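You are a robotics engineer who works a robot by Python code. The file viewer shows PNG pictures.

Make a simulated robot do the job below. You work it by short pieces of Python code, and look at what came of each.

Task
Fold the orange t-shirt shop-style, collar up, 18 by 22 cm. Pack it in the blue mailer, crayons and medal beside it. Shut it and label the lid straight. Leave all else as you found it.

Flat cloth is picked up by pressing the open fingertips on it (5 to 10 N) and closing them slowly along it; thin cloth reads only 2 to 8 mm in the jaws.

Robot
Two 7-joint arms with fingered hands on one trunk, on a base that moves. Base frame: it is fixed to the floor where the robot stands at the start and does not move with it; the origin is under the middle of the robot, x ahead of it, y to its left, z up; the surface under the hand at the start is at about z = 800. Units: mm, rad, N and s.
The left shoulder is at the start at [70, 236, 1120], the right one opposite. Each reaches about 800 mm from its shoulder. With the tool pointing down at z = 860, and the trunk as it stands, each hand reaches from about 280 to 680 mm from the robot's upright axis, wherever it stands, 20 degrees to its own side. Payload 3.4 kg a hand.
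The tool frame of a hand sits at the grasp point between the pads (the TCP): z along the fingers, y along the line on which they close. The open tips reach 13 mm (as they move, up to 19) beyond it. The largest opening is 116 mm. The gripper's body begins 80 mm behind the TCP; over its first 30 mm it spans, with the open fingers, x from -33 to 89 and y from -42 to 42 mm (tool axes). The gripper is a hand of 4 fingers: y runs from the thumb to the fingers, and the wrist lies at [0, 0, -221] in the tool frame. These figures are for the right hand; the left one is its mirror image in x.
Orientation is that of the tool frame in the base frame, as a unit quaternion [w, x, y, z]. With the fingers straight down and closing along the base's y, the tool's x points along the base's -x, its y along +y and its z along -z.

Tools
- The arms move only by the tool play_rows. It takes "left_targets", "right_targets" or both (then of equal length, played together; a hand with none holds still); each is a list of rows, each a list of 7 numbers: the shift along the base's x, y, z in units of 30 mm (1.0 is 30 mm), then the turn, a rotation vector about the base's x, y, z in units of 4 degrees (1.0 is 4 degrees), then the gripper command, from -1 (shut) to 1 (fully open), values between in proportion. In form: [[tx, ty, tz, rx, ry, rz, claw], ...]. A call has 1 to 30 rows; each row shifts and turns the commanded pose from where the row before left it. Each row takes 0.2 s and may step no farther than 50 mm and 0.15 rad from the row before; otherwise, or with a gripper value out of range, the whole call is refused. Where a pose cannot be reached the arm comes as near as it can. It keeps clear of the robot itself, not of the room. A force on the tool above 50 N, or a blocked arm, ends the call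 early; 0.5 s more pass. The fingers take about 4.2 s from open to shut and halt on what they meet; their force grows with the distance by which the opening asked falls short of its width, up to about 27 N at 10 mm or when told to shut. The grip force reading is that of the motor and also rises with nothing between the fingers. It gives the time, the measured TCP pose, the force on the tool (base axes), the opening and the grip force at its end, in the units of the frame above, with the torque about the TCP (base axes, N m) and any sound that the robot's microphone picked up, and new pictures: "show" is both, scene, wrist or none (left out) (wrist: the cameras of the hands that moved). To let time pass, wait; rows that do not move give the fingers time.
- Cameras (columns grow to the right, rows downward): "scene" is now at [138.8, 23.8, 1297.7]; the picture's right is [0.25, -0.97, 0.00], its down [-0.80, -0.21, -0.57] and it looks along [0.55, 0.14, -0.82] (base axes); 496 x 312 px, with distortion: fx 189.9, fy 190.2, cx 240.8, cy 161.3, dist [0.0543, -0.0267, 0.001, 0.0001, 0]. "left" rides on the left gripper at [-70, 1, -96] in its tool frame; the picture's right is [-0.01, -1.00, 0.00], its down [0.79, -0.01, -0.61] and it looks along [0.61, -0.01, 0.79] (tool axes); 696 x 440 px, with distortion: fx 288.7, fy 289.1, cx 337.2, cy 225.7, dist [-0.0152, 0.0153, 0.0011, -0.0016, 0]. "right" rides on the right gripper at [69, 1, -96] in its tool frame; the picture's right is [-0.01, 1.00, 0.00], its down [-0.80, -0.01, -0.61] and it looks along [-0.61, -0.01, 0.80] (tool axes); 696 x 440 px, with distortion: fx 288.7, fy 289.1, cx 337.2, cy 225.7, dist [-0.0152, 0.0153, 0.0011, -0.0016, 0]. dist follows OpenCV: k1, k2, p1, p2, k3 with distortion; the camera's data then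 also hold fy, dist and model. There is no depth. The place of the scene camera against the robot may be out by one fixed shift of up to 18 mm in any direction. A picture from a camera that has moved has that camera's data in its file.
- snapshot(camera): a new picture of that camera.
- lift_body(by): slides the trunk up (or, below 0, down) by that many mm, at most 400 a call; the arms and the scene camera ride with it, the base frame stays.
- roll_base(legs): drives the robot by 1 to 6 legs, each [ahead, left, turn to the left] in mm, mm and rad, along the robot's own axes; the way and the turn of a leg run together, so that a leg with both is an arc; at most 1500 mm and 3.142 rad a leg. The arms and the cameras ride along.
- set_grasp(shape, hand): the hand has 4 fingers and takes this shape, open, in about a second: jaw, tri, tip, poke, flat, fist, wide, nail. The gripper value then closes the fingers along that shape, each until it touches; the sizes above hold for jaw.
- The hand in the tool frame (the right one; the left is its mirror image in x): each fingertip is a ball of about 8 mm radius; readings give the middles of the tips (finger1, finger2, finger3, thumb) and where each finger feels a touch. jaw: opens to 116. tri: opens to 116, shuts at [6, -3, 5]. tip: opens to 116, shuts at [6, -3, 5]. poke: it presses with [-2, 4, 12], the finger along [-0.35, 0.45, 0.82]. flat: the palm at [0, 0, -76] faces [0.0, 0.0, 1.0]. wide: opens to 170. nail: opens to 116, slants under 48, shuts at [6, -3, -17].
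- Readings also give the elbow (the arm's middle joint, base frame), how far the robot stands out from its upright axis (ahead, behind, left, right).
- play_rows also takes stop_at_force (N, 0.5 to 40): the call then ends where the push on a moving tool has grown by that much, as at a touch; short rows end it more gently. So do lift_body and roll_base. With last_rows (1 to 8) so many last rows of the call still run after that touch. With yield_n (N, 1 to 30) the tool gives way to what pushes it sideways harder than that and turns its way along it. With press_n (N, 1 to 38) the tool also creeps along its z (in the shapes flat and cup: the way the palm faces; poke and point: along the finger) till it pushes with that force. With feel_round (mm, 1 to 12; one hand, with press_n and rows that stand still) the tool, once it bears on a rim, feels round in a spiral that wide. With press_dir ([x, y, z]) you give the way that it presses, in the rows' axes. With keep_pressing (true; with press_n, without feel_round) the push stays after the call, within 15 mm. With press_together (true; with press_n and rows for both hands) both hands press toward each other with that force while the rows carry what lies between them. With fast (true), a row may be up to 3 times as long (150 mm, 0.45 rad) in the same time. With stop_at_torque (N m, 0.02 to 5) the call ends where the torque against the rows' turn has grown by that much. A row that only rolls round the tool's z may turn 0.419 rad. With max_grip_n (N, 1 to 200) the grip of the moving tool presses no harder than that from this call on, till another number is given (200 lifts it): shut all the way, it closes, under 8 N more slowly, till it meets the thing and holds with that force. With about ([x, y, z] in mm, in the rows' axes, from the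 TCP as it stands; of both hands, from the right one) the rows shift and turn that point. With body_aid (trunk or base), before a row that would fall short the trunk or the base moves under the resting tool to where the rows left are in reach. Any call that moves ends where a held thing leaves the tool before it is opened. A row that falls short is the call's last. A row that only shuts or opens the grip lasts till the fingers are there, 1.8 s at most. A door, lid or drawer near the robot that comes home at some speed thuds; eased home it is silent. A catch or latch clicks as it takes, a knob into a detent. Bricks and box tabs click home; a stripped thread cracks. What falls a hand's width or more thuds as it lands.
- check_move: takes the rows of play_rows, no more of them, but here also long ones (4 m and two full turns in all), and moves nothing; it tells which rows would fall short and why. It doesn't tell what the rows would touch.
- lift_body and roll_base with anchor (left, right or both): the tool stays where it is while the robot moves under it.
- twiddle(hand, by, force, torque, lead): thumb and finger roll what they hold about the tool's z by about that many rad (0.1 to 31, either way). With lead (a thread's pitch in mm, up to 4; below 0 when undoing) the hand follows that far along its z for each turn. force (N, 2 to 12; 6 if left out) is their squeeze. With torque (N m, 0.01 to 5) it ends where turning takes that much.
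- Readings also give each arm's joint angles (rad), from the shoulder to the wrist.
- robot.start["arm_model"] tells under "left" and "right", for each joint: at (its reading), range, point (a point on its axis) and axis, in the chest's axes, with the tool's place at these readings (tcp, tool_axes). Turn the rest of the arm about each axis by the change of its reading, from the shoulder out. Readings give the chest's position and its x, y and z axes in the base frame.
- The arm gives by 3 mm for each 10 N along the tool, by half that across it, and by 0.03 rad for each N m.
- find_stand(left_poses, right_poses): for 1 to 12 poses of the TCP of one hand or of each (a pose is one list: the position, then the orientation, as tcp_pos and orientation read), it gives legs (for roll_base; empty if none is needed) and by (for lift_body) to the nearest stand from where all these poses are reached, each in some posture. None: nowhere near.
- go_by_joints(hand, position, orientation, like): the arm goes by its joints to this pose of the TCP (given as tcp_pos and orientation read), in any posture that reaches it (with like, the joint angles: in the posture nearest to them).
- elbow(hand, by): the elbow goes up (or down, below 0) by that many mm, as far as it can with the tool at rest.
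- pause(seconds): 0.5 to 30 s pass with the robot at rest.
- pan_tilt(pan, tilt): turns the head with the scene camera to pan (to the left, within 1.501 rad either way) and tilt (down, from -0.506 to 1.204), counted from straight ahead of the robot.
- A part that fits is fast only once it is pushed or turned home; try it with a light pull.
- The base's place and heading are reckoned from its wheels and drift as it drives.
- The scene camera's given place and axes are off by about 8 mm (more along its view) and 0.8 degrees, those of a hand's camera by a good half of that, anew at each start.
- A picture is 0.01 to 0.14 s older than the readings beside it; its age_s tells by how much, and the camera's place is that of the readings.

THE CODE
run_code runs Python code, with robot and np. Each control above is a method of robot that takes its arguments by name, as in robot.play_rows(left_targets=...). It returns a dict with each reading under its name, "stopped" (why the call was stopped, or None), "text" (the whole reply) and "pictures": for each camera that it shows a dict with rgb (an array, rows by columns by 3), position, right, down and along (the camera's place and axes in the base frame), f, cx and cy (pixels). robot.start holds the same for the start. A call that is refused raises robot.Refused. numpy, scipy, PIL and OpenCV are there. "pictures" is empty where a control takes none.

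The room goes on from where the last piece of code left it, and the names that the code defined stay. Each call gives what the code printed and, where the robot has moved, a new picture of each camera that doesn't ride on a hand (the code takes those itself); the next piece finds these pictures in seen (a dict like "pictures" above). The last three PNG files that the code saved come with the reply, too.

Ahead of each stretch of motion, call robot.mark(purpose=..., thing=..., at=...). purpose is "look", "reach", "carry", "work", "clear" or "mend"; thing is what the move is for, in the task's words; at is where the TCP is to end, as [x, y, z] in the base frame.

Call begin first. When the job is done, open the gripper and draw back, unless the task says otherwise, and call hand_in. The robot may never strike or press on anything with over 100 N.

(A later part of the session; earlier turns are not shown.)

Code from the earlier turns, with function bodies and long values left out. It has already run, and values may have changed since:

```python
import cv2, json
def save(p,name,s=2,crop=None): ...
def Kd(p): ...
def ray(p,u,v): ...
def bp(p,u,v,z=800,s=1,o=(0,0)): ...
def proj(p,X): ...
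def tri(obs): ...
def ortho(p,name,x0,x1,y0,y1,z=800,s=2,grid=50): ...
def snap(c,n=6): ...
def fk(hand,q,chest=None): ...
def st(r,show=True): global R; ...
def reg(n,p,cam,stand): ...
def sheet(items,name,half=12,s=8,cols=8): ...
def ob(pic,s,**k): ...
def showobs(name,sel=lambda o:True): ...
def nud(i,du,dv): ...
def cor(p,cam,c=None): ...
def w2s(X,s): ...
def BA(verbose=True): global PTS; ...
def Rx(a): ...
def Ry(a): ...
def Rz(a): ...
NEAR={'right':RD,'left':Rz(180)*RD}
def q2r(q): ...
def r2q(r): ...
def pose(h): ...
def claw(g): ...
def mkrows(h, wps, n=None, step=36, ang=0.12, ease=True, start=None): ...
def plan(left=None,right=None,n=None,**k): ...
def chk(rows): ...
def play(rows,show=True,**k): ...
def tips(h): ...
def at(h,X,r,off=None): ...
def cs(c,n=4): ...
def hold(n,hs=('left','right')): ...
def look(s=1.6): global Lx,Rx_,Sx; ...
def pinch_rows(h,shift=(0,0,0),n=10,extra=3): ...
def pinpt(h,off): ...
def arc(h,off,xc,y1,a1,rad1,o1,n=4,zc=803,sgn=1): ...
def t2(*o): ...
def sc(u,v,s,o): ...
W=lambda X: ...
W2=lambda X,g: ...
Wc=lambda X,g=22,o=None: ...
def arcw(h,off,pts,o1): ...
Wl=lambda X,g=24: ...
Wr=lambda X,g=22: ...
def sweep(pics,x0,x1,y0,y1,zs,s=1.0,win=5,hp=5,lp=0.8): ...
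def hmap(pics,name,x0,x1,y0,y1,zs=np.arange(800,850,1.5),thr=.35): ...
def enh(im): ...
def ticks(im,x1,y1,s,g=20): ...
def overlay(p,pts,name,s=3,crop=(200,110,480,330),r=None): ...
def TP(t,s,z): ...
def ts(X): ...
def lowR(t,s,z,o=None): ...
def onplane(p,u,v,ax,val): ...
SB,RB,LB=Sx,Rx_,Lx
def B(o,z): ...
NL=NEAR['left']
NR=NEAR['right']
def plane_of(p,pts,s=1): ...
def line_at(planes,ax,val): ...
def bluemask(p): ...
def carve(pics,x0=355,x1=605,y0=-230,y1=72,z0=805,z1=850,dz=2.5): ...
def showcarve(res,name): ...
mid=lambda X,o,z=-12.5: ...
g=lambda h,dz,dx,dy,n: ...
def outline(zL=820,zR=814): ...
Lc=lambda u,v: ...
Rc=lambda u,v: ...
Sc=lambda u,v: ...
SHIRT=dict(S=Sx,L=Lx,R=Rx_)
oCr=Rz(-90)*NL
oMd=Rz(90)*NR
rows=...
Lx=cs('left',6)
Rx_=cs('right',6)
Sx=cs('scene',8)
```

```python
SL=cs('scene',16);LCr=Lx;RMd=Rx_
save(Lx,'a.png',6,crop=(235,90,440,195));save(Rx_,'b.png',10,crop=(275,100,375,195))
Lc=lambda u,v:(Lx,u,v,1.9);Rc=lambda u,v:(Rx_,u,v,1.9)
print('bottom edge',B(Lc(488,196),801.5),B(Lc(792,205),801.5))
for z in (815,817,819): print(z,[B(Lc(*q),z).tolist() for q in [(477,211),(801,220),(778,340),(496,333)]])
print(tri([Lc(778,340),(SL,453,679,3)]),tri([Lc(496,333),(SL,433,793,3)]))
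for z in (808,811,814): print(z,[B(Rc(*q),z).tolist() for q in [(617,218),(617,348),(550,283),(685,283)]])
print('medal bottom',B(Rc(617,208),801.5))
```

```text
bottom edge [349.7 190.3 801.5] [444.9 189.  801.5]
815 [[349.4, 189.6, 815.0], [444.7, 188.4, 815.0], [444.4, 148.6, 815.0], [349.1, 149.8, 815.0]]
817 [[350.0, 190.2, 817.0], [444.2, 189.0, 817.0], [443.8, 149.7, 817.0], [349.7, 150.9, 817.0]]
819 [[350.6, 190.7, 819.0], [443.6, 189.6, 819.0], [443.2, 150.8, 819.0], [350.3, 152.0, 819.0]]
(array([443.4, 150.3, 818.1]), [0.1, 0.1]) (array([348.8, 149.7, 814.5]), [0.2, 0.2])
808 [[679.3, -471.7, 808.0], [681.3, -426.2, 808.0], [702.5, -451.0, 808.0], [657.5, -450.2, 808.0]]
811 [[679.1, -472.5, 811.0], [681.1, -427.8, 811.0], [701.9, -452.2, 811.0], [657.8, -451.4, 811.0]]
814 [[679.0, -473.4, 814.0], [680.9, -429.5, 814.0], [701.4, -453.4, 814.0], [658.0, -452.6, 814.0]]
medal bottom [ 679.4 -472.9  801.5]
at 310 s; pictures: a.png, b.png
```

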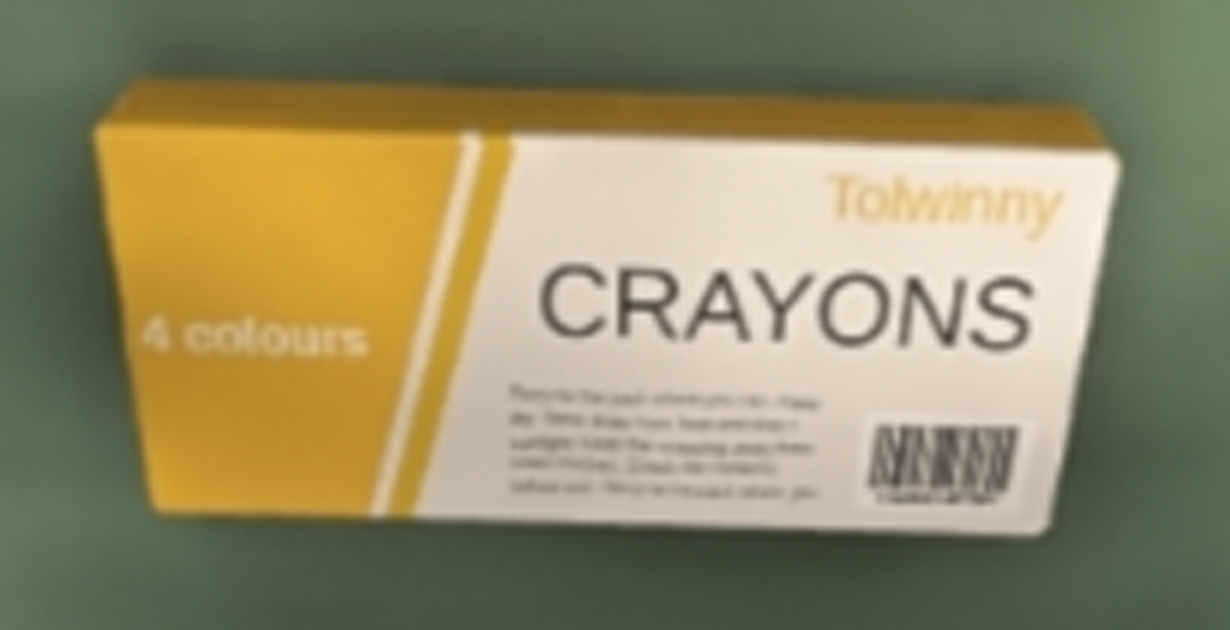

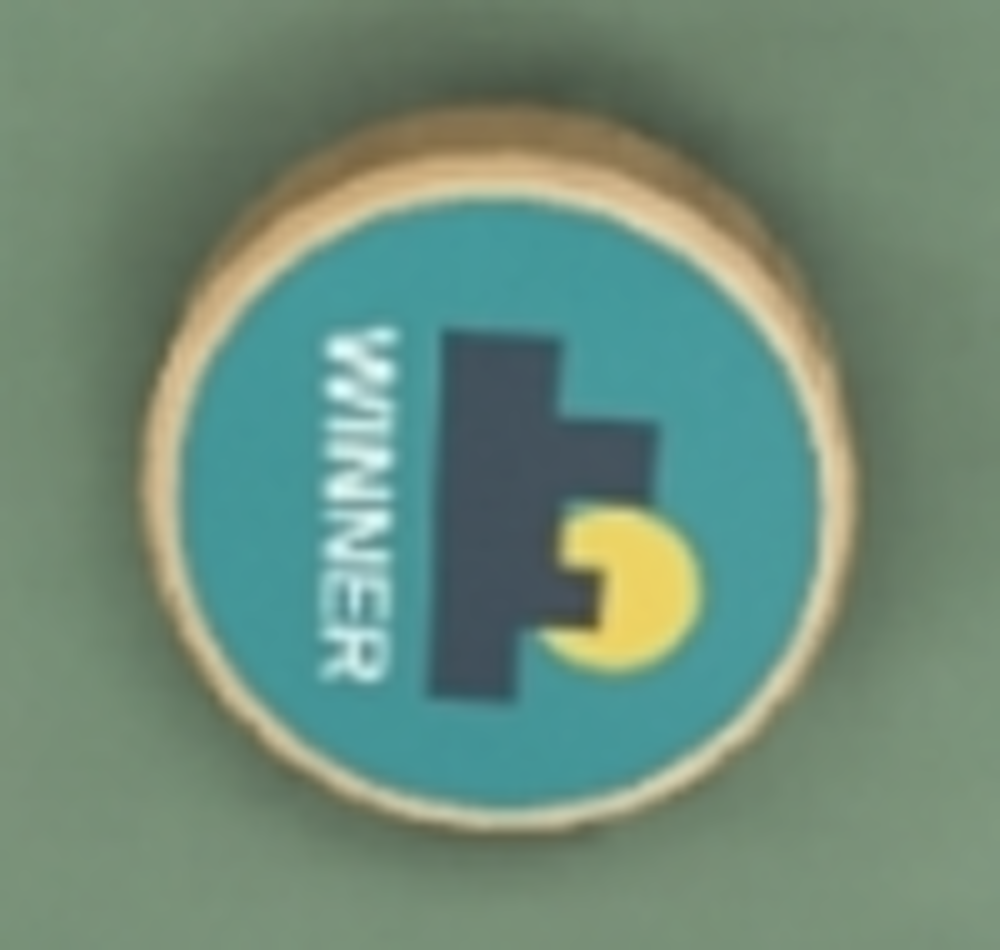

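```python
oCr=Rz(-90.7)*NL;oMd=Rz(90)*NR
rows=plan(left=[((397,169.6,850),oCr,110),((397,169.6,816),oCr,110)],right=[((680,-450.6,850),oMd,50),((680,-450.6,815),oMd,48)],n=8)
for row in rows['left_targets']: row[6]=claw(110)
for row in rows['right_targets']: row[6]=claw(48)
r=chk(rows)
robot.mark(purpose='reach',thing='crayons and medal',at=[397.,169.6,816.])
r=play(rows)
print(tips('left'),tips('right'))
look(1.6)
```

```text
check 8 rows: every row is in reach
left fingertips at the last pose, as now bent (base frame): [[332.0, 190.0, 810.0], [331.0, 152.0, 810.0], [463.0, 150.0, 811.0], [464.0, 188.0, 811.0]]
right fingertips at the last pose, as now bent (base frame): [[637.0, -469.0, 810.0], [637.0, -431.0, 810.0], [723.0, -431.0, 810.0], [723.0, -469.0, 810.0]]
t 312.4 stopped None base [83.1, -85.9, 0.01] chest [86.9, -86.7, 1196.4]
  left [397.1, 169.8, 815.2] [-0.001, -0.704, 0.71, 0.001] F [0.4, 0.2, -0.2] gap 109.9 gf 0.1 q [1.19, 1.29, -1.78, 2.29, 1.09, -1.23, -2.06] el [241.0, 406.0, 1153.0]
  right [678.8, -450.1, 816.3] [0.0, -0.706, 0.708, -0.002] F [0.3, -0.5, 0.4] gap 47.4 gf 0.0 q [1.29, 0.64, -1.6, 0.76, 1.56, -1.26, -3.0] el [384.0, -460.0, 1130.0]
  > left joints allow a turn about the tool's z of: [0.873, -5.061]
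  > right joints allow a turn about the tool's z of: [5.934, 0.0]
[[334.7 189.4 810.6]
 [333.7 151.6 810.3]
 [459.4 150.3 810.8]
 [460.6 188.3 810.1]] [[ 646.5 -468.8  812.2]
 [ 647.3 -431.   811.9]
 [ 711.2 -431.6  810.8]
 [ 710.4 -469.3  811.4]]
at 312 s; pictures: scene, a.png, b.png, c.png
```

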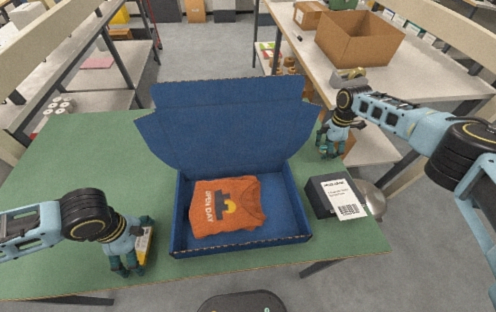

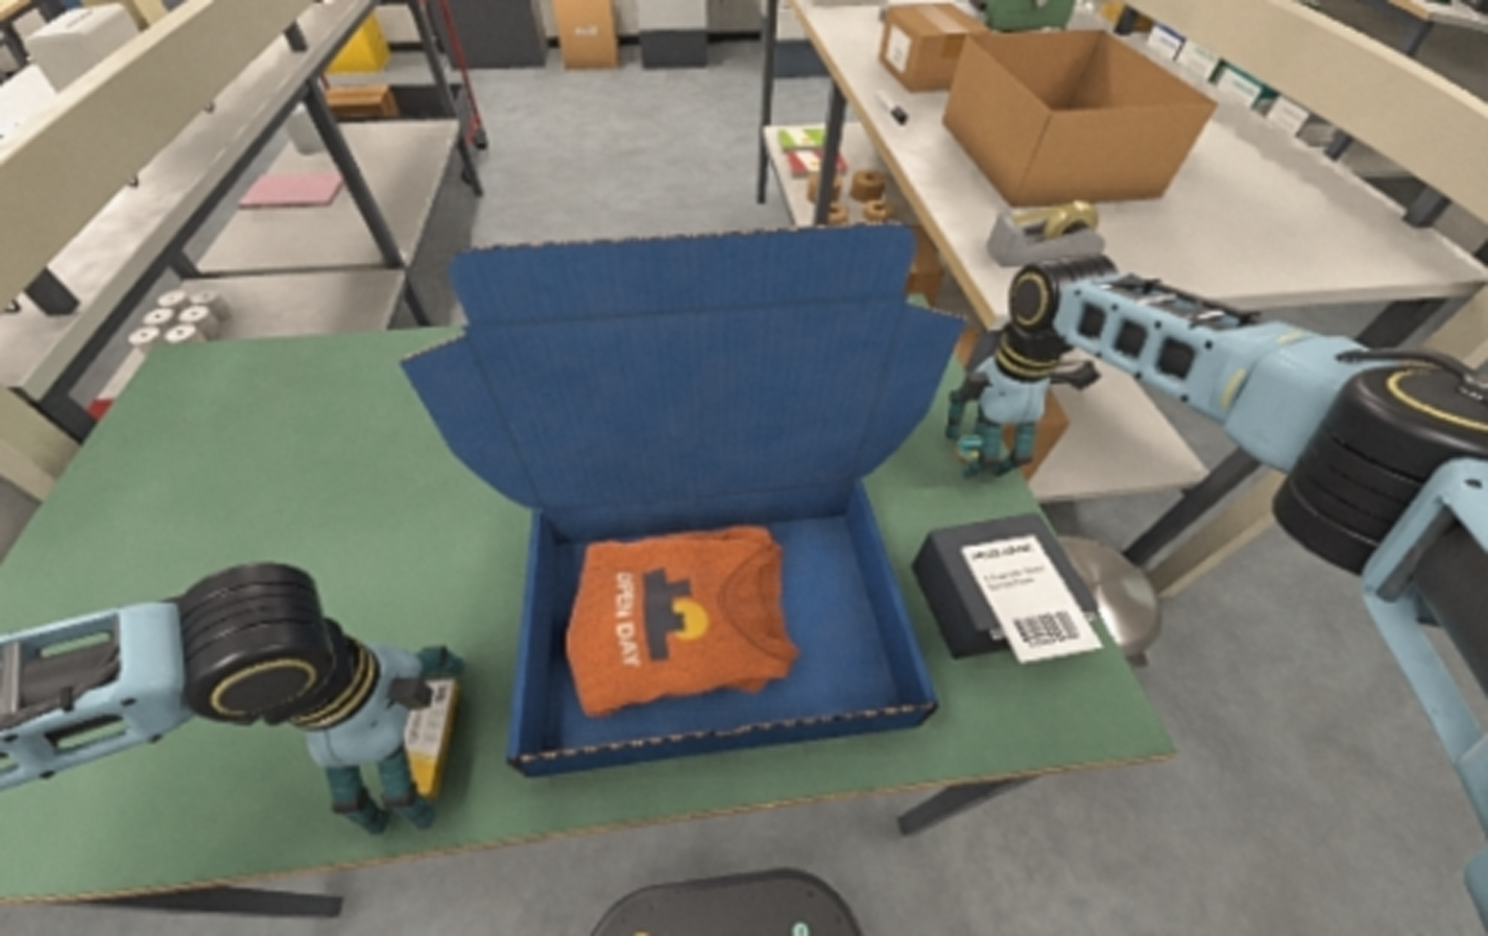

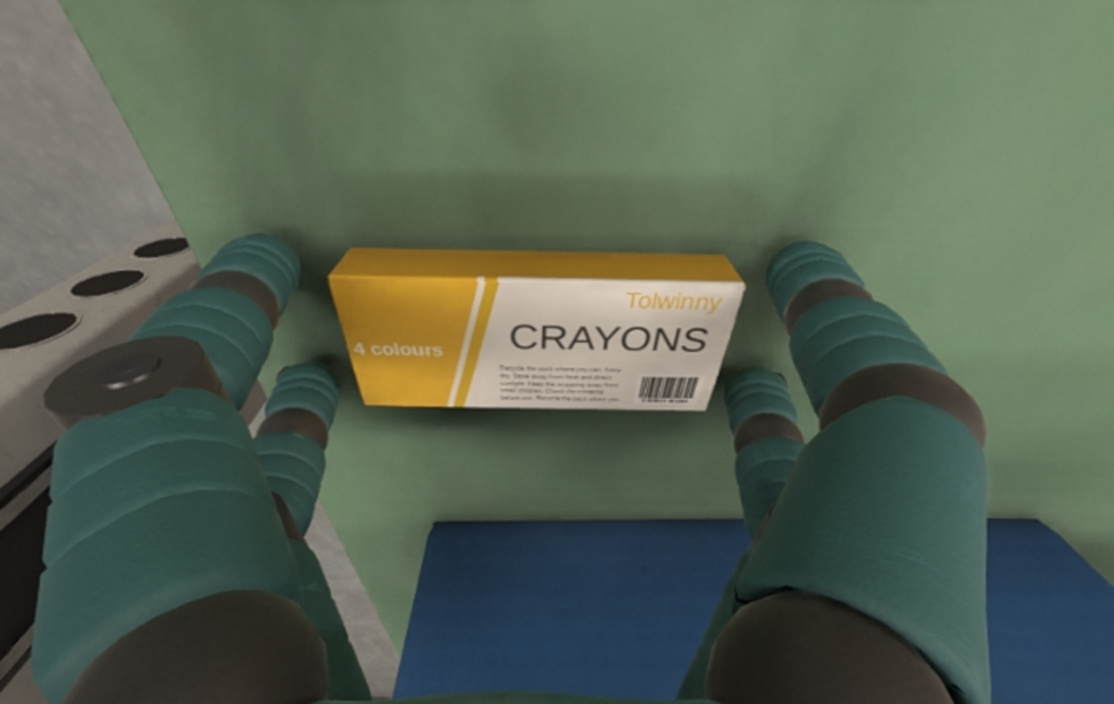

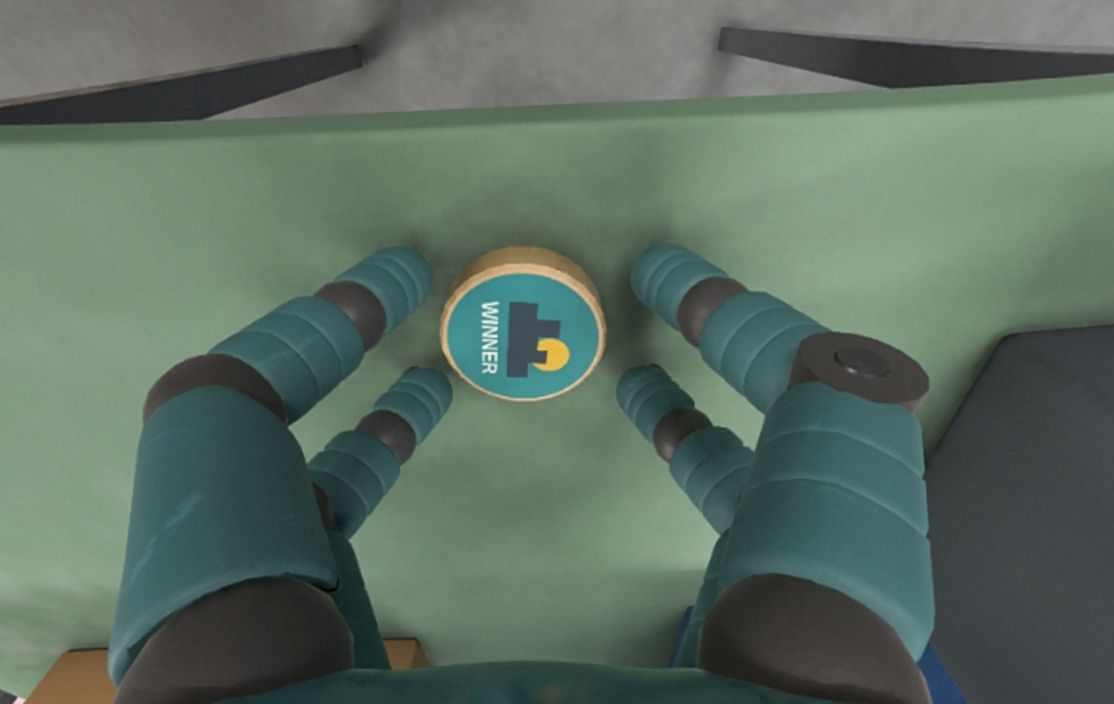

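```python
rows=dict(left_targets=[[0,0,0,0,0,0,-1.]]*5,right_targets=[[1.3/30,-0.3/30,-1.6/30,0,0,0,-1.]]+[[0,0,0,0,0,0,-1.]]*4)
r=play(rows,max_grip_n=6)
print(tips('left'),tips('right'))
Lx=cs('left',2);Rx_=cs('right',2);save(Lx,'a.png',1.4);save(Rx_,'b.png',1.4)
```

```text
t 313.9 stopped None base [83.1, -85.9, 0.01] chest [86.8, -86.8, 1196.4]
  left [397.1, 169.7, 815.4] [-0.001, -0.704, 0.71, 0.001] F [0.5, 0.4, -0.5] gap 91.8 gf 6.2 q [1.19, 1.29, -1.78, 2.29, 1.09, -1.22, -2.06] el [241.0, 406.0, 1153.0]
  right [679.4, -450.2, 814.4] [0.0, -0.706, 0.708, -0.002] F [0.6, -0.1, 0.5] gap 24.4 gf 6.4 q [1.28, 0.63, -1.6, 0.74, 1.56, -1.26, -3.01] el [385.0, -458.0, 1129.0]
  > left_touch: [[-18.4, 48.9, 5.7], [19.1, 48.0, 3.0], [18.9, -46.7, 4.0], [-19.8, -46.1, 3.3]]
  > right_touch: [[14.5, 16.8, 4.7], [-14.7, 16.5, 5.4], [-15.2, -14.3, 5.3], [14.3, -14.3, 5.2]]
  > left joints allow a turn about the tool's z of: [0.873, -5.061]
  > right joints allow a turn about the tool's z of: [5.934, 0.0]
[[343.2 188.7 810.3]
 [342.7 151.5 810.8]
 [448.9 149.8 810.7]
 [448.8 188.5 810.6]] [[ 659.2 -468.8  810.6]
 [ 658.6 -430.9  810.7]
 [ 698.8 -431.6  810.2]
 [ 698.2 -468.2  810.1]]
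at 314 s; pictures: scene, a.png, b.png
```

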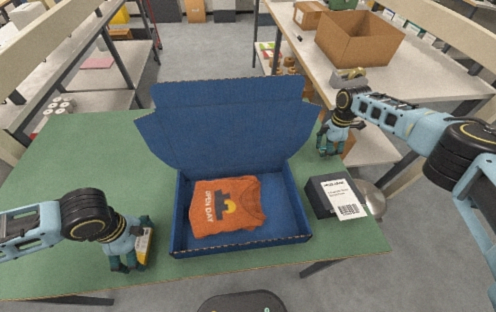

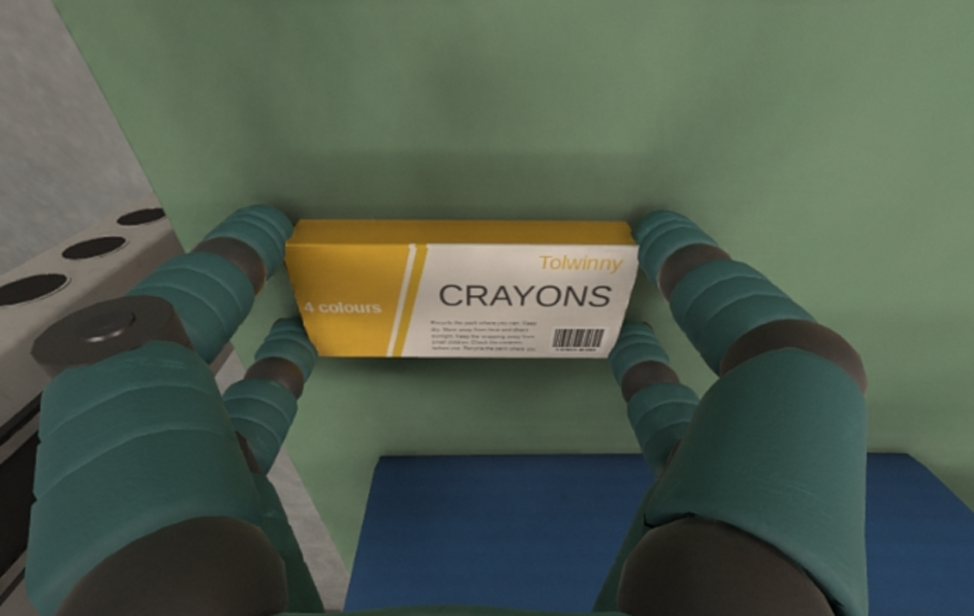

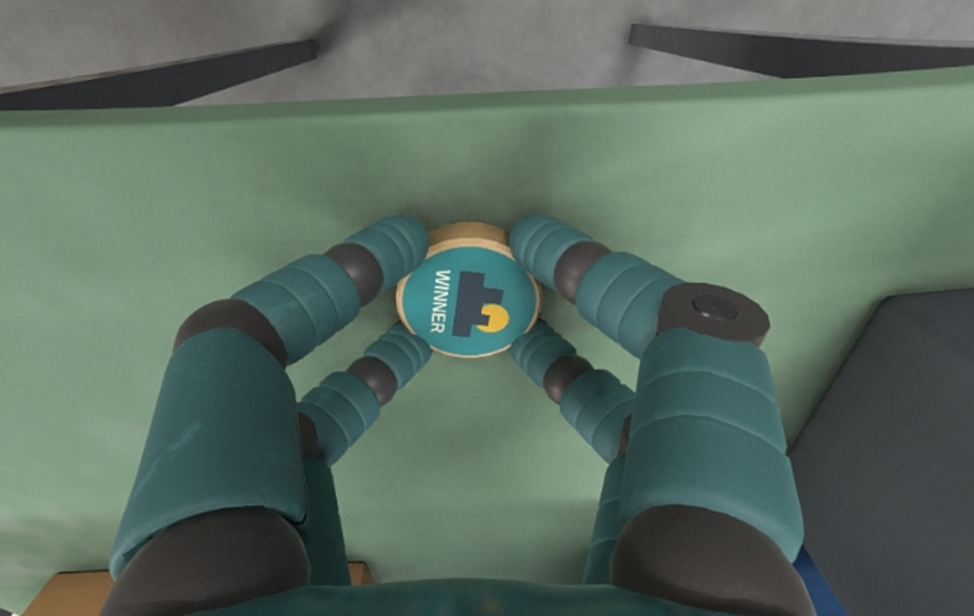

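```python
oCr2=Rz(-89)*NL
robot.mark(purpose='carry',thing='crayons',at=[441.,-223.,818.6])
lw=[((397,169.7,845),oCr,0),((404,140,903),oCr,0),((430,-40,915),oCr2,0),((441,-205,895),oCr2,0),((441,-223,850),oCr2,0),((441,-223,826),oCr2,0)]
rw=[((679,-450,840),oMd,0),((660,-448,905),oMd,0),((560,-435,930),oMd,0)]
rows=plan(left=lw,right=rw,n=24)
r=chk(rows)
r=play(rows)
Lx=cs('left',2);Rx_=cs('right',2);Sx=cs('scene',4);save(Lx,'a.png',1.5);save(Rx_,'b.png',1.5);save(Sx,'c.png',3)
```

```text
check 24 rows: every row is in reach
left fingertips at the last pose, as now bent (base frame): [[387.0, -205.0, 821.0], [387.0, -243.0, 821.0], [493.0, -241.0, 821.0], [493.0, -203.0, 821.0]]
right fingertips at the last pose, as now bent (base frame): [[541.0, -454.0, 926.0], [540.0, -416.0, 926.0], [580.0, -416.0, 927.0], [579.0, -454.0, 926.0]]
t 320.0 stopped None base [83.1, -85.9, 0.01] chest [86.9, -89.1, 1196.7]
  left [441.0, -223.3, 826.2] [-0.003, 0.711, -0.703, -0.001] F [1.0, 0.2, 0.5] gap 91.3 gf 5.3 q [1.23, -0.18, -1.72, 1.31, 1.26, -1.42, -1.6] el [399.0, 75.0, 1106.0]
  right [560.4, -435.2, 930.2] [0.001, -0.706, 0.708, 0.001] F [1.5, -0.7, 0.8] gap 24.2 gf 6.5 q [1.46, 1.2, -1.57, 1.73, 1.52, -1.48, -2.6] el [284.0, -565.0, 1183.0]
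  > left_touch: [[-19.3, 47.5, 4.7], [20.0, 48.1, 3.2], [19.5, -46.4, 3.1], [-18.7, -46.1, 3.0]]
  > right_touch: [[14.5, 14.8, 5.5], [-14.6, 15.6, 4.9], [-15.0, -14.7, 5.4], [13.9, -14.4, 5.2]]
  > left joints allow a turn about the tool's z of: [1.396, -4.712]
  > right joints allow a turn about the tool's z of: [5.585, -0.349]
at 320 s; pictures: scene, a.png, b.png, c.png
```

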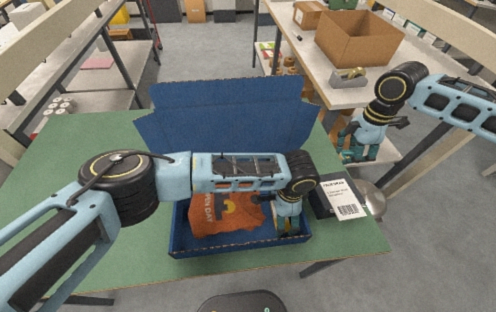

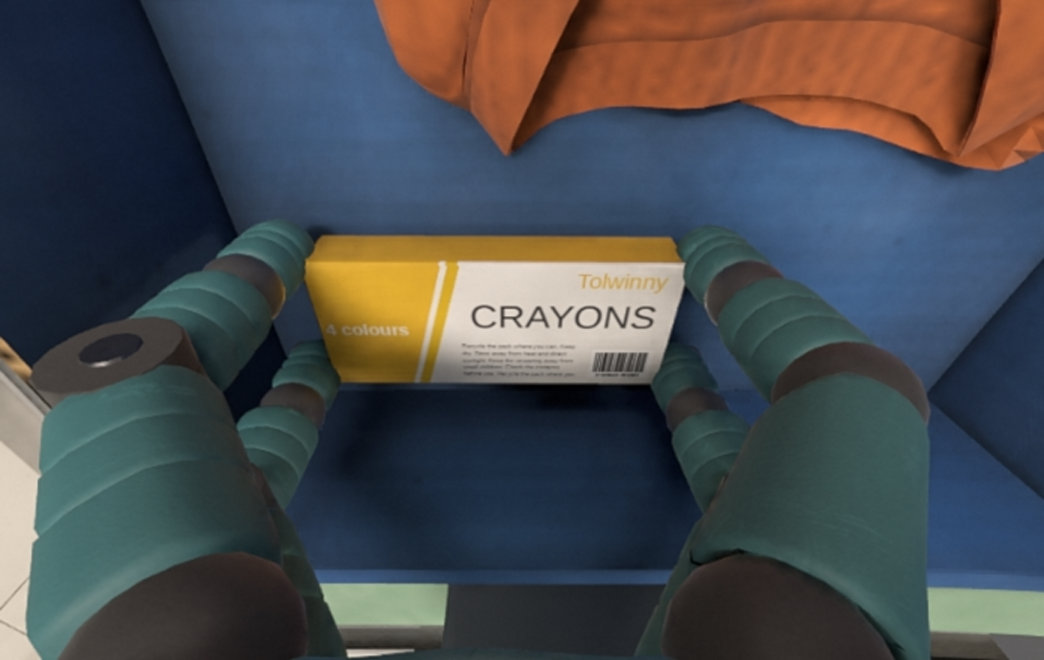

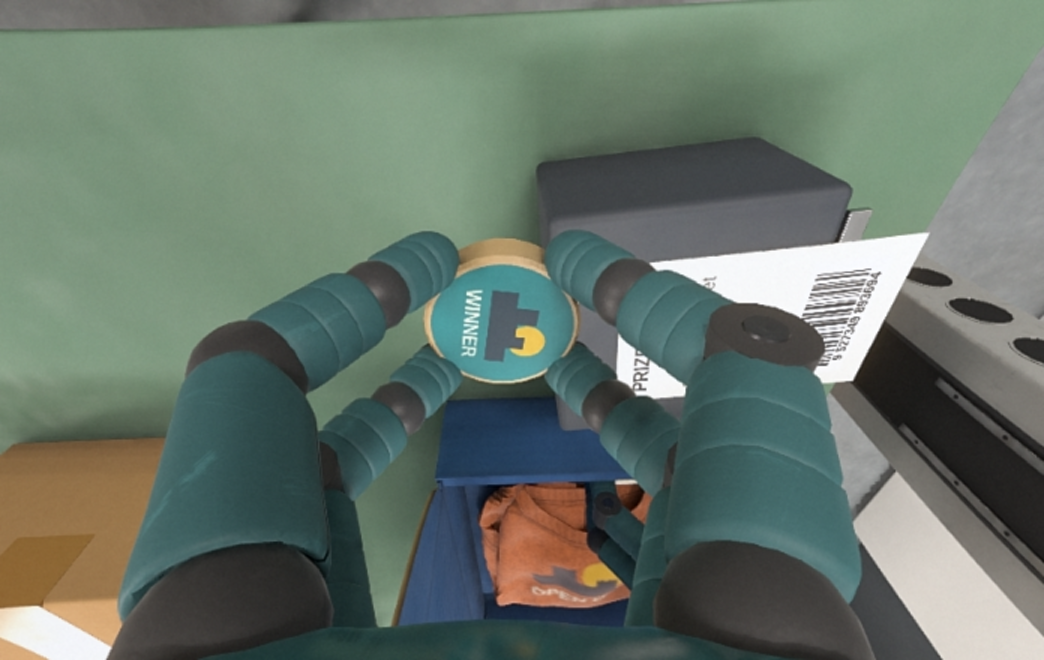

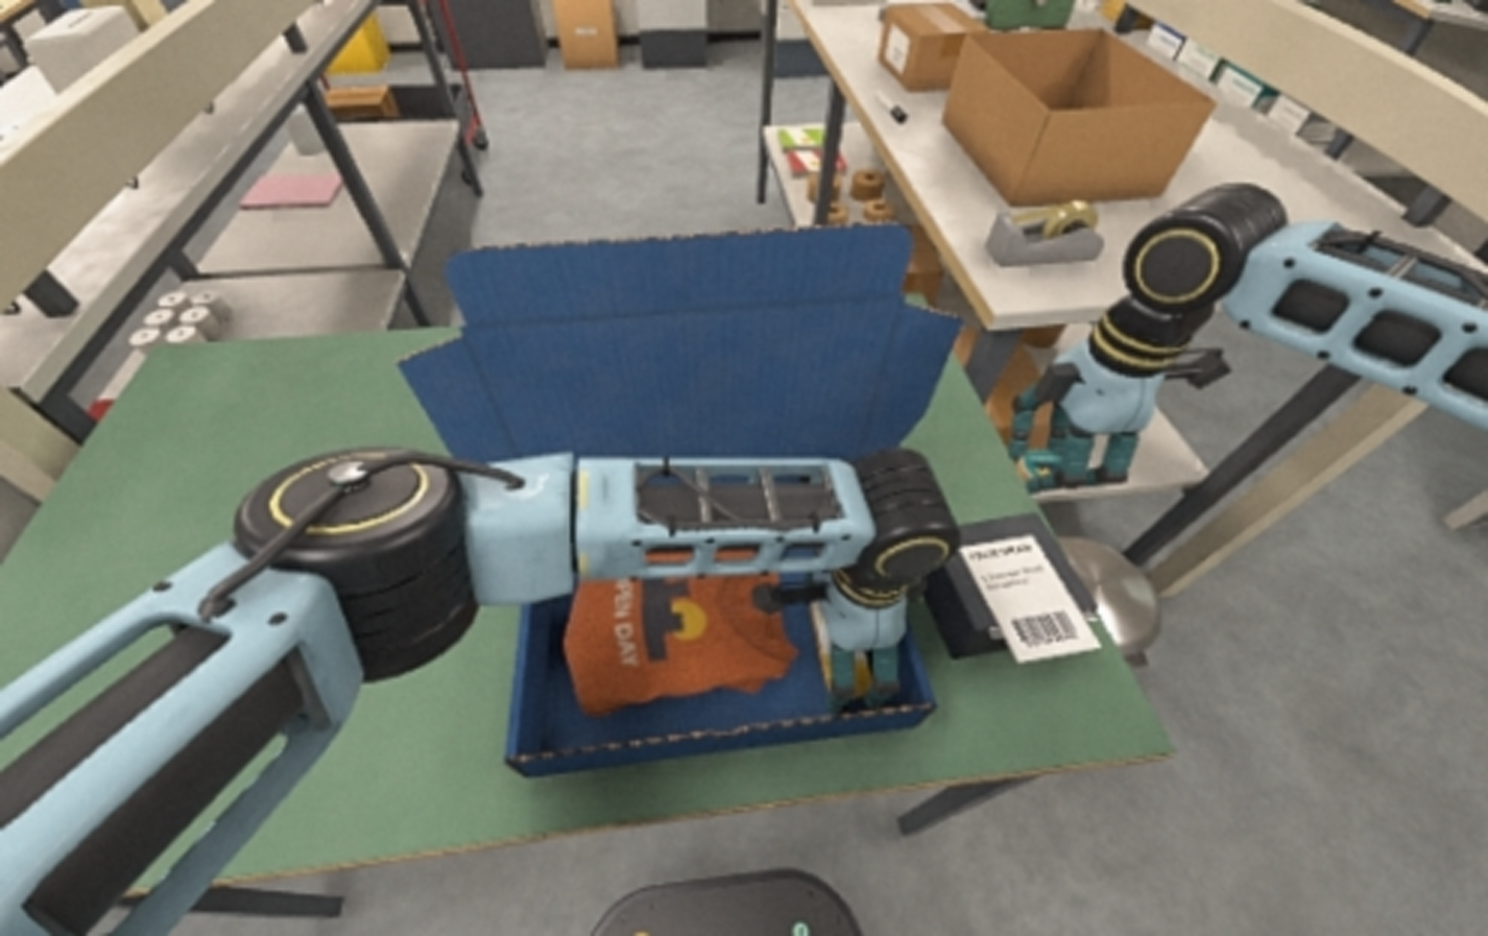

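```python
r=play(dict(left_targets=[[0,0,-2.2/30,0,0,0,-1.]]*4),stop_at_force=3)
robot.mark(purpose='clear',thing='crayons',at=[441.,-223.,900.])
r=play(dict(left_targets=[[0,0,0,0,0,0,claw(104)]]*2))
Lx=cs('left',2);save(Lx,'a.png',1.4)
save(SL,'b.png',7,crop=(125,65,330,185))
```

```text
t 321.3 stopped None base [83.1, -85.9, 0.01] chest [86.6, -89.0, 1196.7]
  left [440.4, -223.6, 817.9] [-0.002, 0.711, -0.703, 0.0] F [0.6, 0.3, 2.7] gap 91.1 gf 5.9 q [1.22, -0.19, -1.73, 1.3, 1.25, -1.4, -1.6] el [397.0, 73.0, 1102.0]
  right [560.4, -434.9, 930.4] [0.001, -0.706, 0.708, 0.001] F [1.2, -0.5, 0.7] gap 23.7 gf 5.6 q [1.46, 1.2, -1.57, 1.73, 1.52, -1.48, -2.6] el [284.0, -565.0, 1183.0]
  > left_touch: [[-19.1, 48.0, 2.9], [18.4, 48.0, 3.6], [18.5, -47.2, 2.8], [-18.7, -45.8, 2.9]]
  > right_touch: [[14.0, 14.9, 4.9], [-15.7, 16.0, 5.2], [-15.5, -15.2, 5.3], [14.3, -14.7, 5.6]]
  > left joints allow a turn about the tool's z of: [1.396, -4.712]
t 323.3 stopped None base [83.1, -85.9, 0.01] chest [86.8, -89.1, 1196.7]
  left [440.9, -222.4, 817.4] [-0.003, 0.711, -0.703, -0.001] F [1.1, 0.2, 0.1] gap 104.2 gf 0.1 q [1.22, -0.18, -1.73, 1.3, 1.25, -1.4, -1.6] el [398.0, 74.0, 1101.0]
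  right [560.5, -435.0, 930.2] [0.001, -0.706, 0.708, 0.001] F [1.3, -0.5, 0.7] gap 23.7 gf 6.0 q [1.46, 1.2, -1.57, 1.73, 1.52, -1.48, -2.6] el [284.0, -565.0, 1183.0]
  > right_touch: [[12.9, 15.2, 5.5], [-16.0, 15.8, 4.8], [-15.3, -15.4, 5.0], [13.5, -15.3, 5.8]]
  > left joints allow a turn about the tool's z of: [1.396, -4.887]
at 323 s; pictures: scene, a.png, b.png
```

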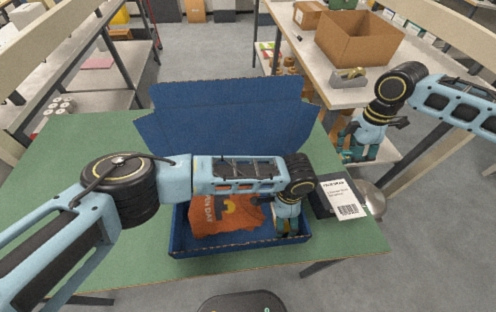

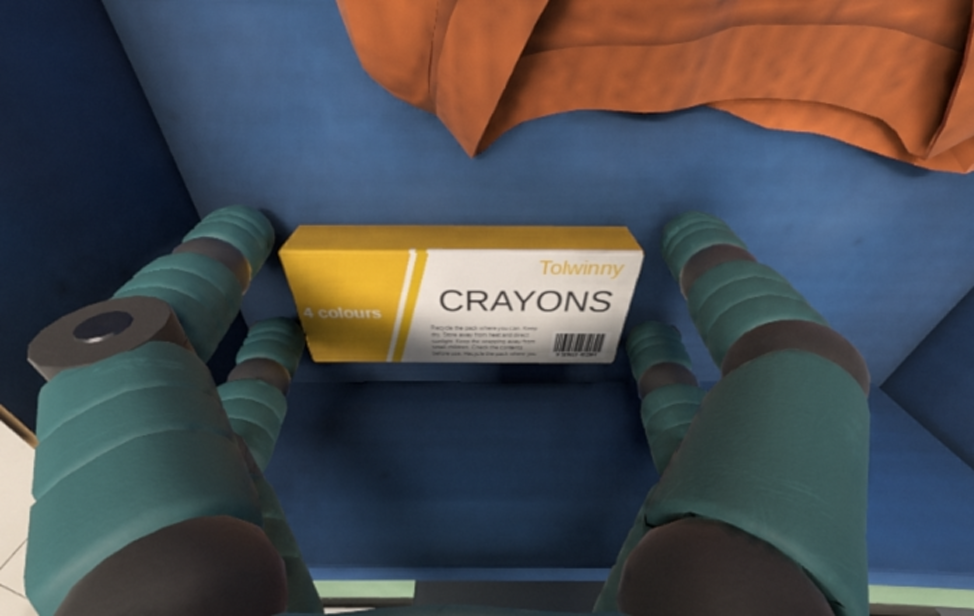

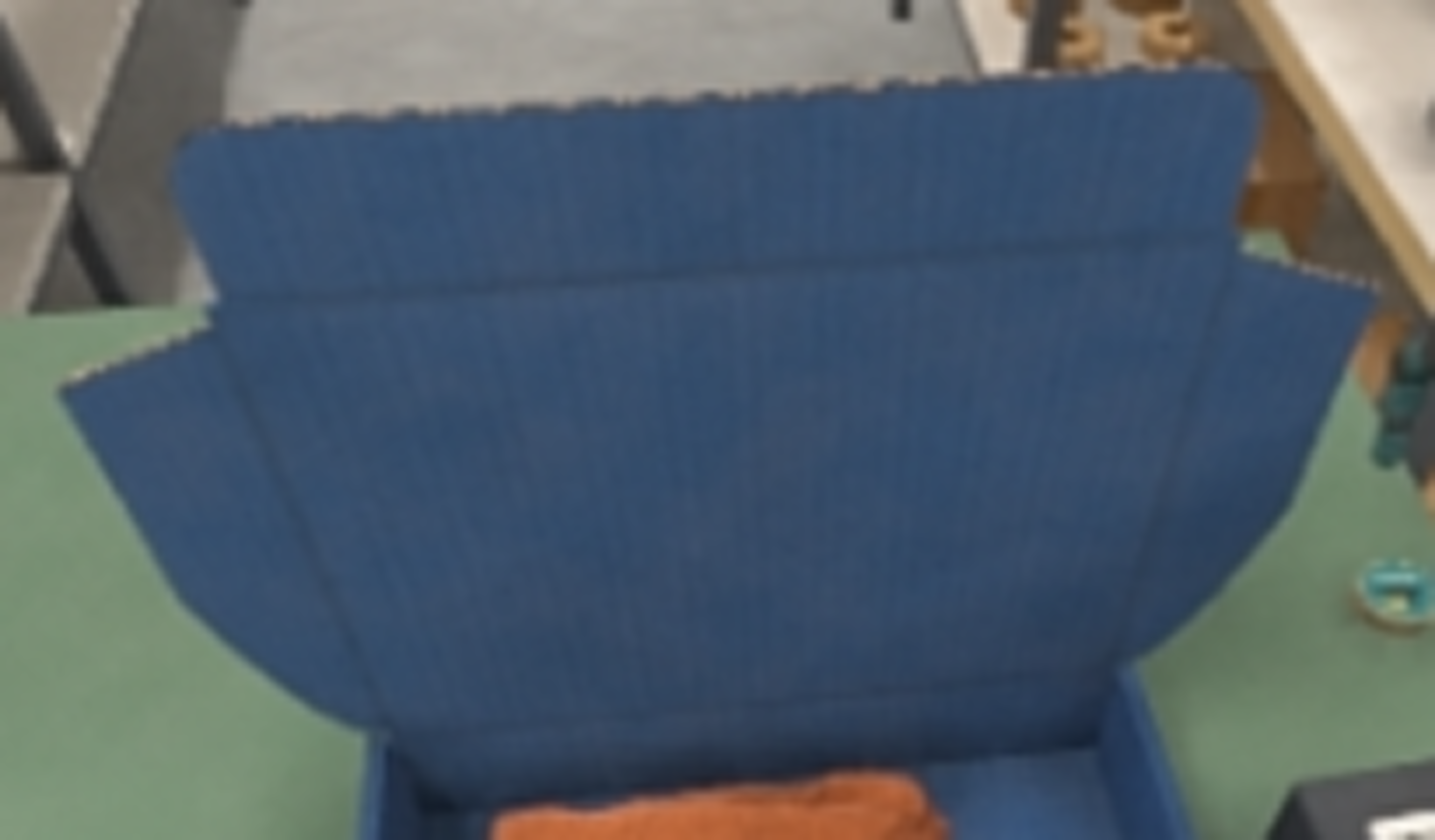

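```python
Sl=lambda u,v:(SL,*sc(u,v,7,(125,65)))
pts=dict(wLtip=(62,392),wLroot=(213,326),tuckL=(220,303),tuckR=(1236,236),wRroot=(1240,250),wRtip=(1378,293),wLmid=(182,602),wRmid=(1288,510),hingeL=(383,735),hingeR=(1120,672),top=(720,98),crLmid=(290,520),crRmid=(1180,430))
def onlid(o,x0=597.5,k=-0.019):
    c,r=ray(*o);t=(x0+k*(c[1]+100)-c[0])/(r[0]-k*r[1]);return np.round(c+t*r,1)
for k,q in pts.items(): print(k,onlid(Sl(*q)))
save(SHIRT['S'],'a.png',7,crop=(135,100,320,200))
save(RB,'b.png',4,crop=(400,170,696,440));save(LB,'c.png',4,crop=(200,280,696,440))
```

```text
wLtip [ 593.3  121.2 1074.3]
wLroot [ 594.3   66.7 1095.9]
tuckL [ 594.4   61.6 1104.1]
tuckR [ 600.6 -262.1 1101.7]
wRroot [ 600.6 -264.9 1096.2]
wRtip [ 601.7 -319.5 1073.8]
wLmid [593.3 122.8 969.9]
wRmid [ 601.7 -319.1  967.1]
hingeL [594.2  72.6 870.6]
hingeR [ 600.7 -268.   864.8]
top [ 597.4  -96.2 1160.9]
crLmid [ 594.3   70.4 1009.1]
crRmid [ 600.6 -262.6 1017.3]
at 323 s; pictures: a.png, b.png, c.png
```

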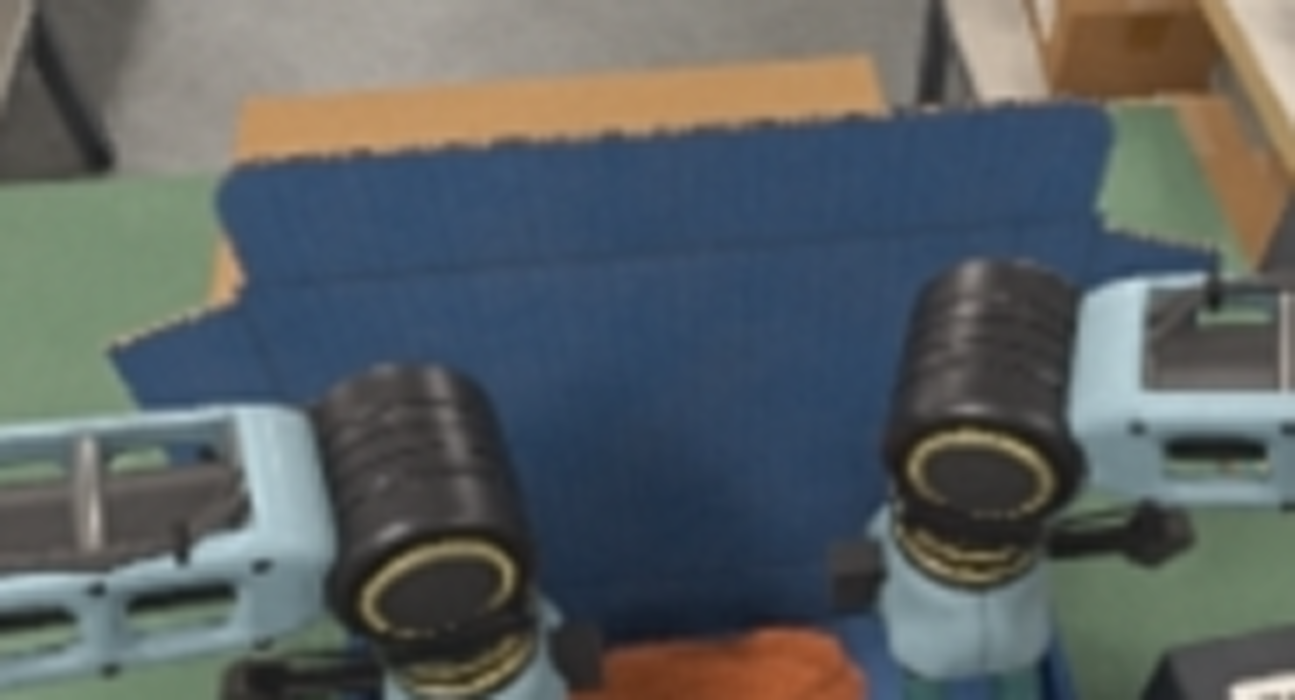

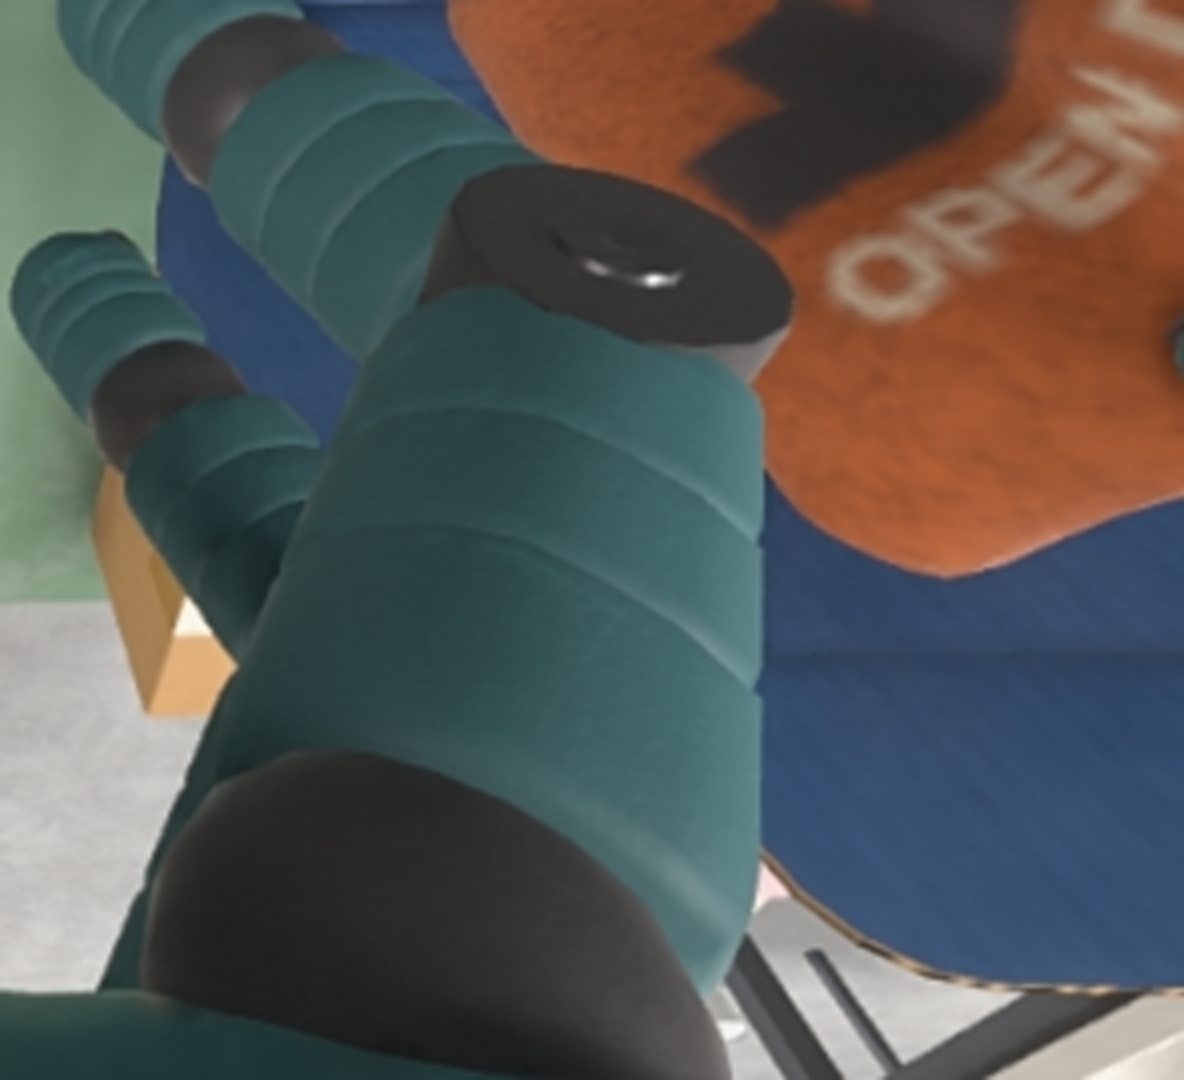

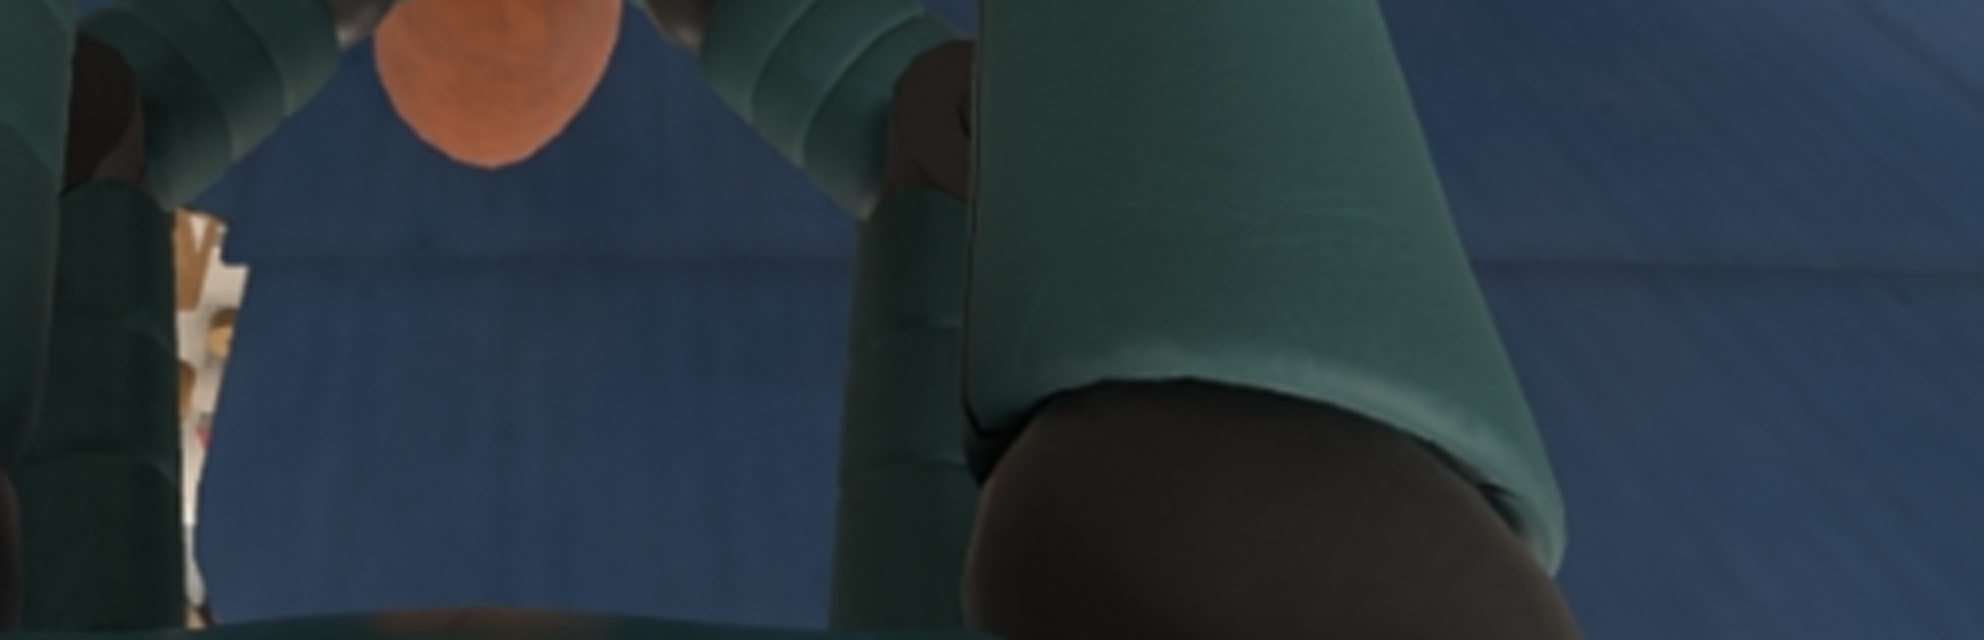

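```python
YAW=1.1
CR={'left':np.array([596.,67.,0]),'right':np.array([602.3,-264.,0])}
def wingpose(h,phi,back=0,tilt=40,d=29.5,z=1066.):
    sg=1 if h=='left' else -1
    o0=Rz(YAW)*Rx(-sg*tilt)*Rz(-sg*90)*NEAR[h]
    Q=Rz(sg*phi)
    mid_=CR[h]+Q.apply(Rz(YAW).apply([0,sg*d,0]))+[0,0,z]
    o=Q*o0
    return mid_-o.apply([0,0,3+back]),o
pA,oA=wingpose('left',0,back=58)
oMd2=Ry(-2)*Rz(91)*NR
lw=[((441,-222,850),oCr2,104),((445,-200,915),oCr2,90),((470,-30,1010),Rx(-15)*oCr2,60),((520,120,1105),Rx(-35)*oCr2,36),(pA,oA,30)]
ll=mkrows('left',lw,n=24)
rr=[[0,0,0,0,0,0,-1.]]*8+mkrows('right',[((522,-345,922),oMd2,0),((528,-245,900),oMd2,0),((535,-224,855),oMd2,0),((535,-224,824),oMd2,0)],n=16)
rows=dict(left_targets=ll,right_targets=rr);print(pA);r=chk(rows)
```

```text
[ 594.681  135.697 1112.729]
check 24 rows: every row is in reach
left fingertips at the last pose, as now bent (base frame): [[535.0, 145.0, 1097.0], [535.0, 116.0, 1121.0], [655.0, 119.0, 1121.0], [655.0, 148.0, 1097.0]]
right fingertips at the last pose, as now bent (base frame): [[517.0, -243.0, 819.0], [514.0, -205.0, 819.0], [554.0, -205.0, 821.0], [554.0, -243.0, 821.0]]
at 323 s; pictures: scene
```

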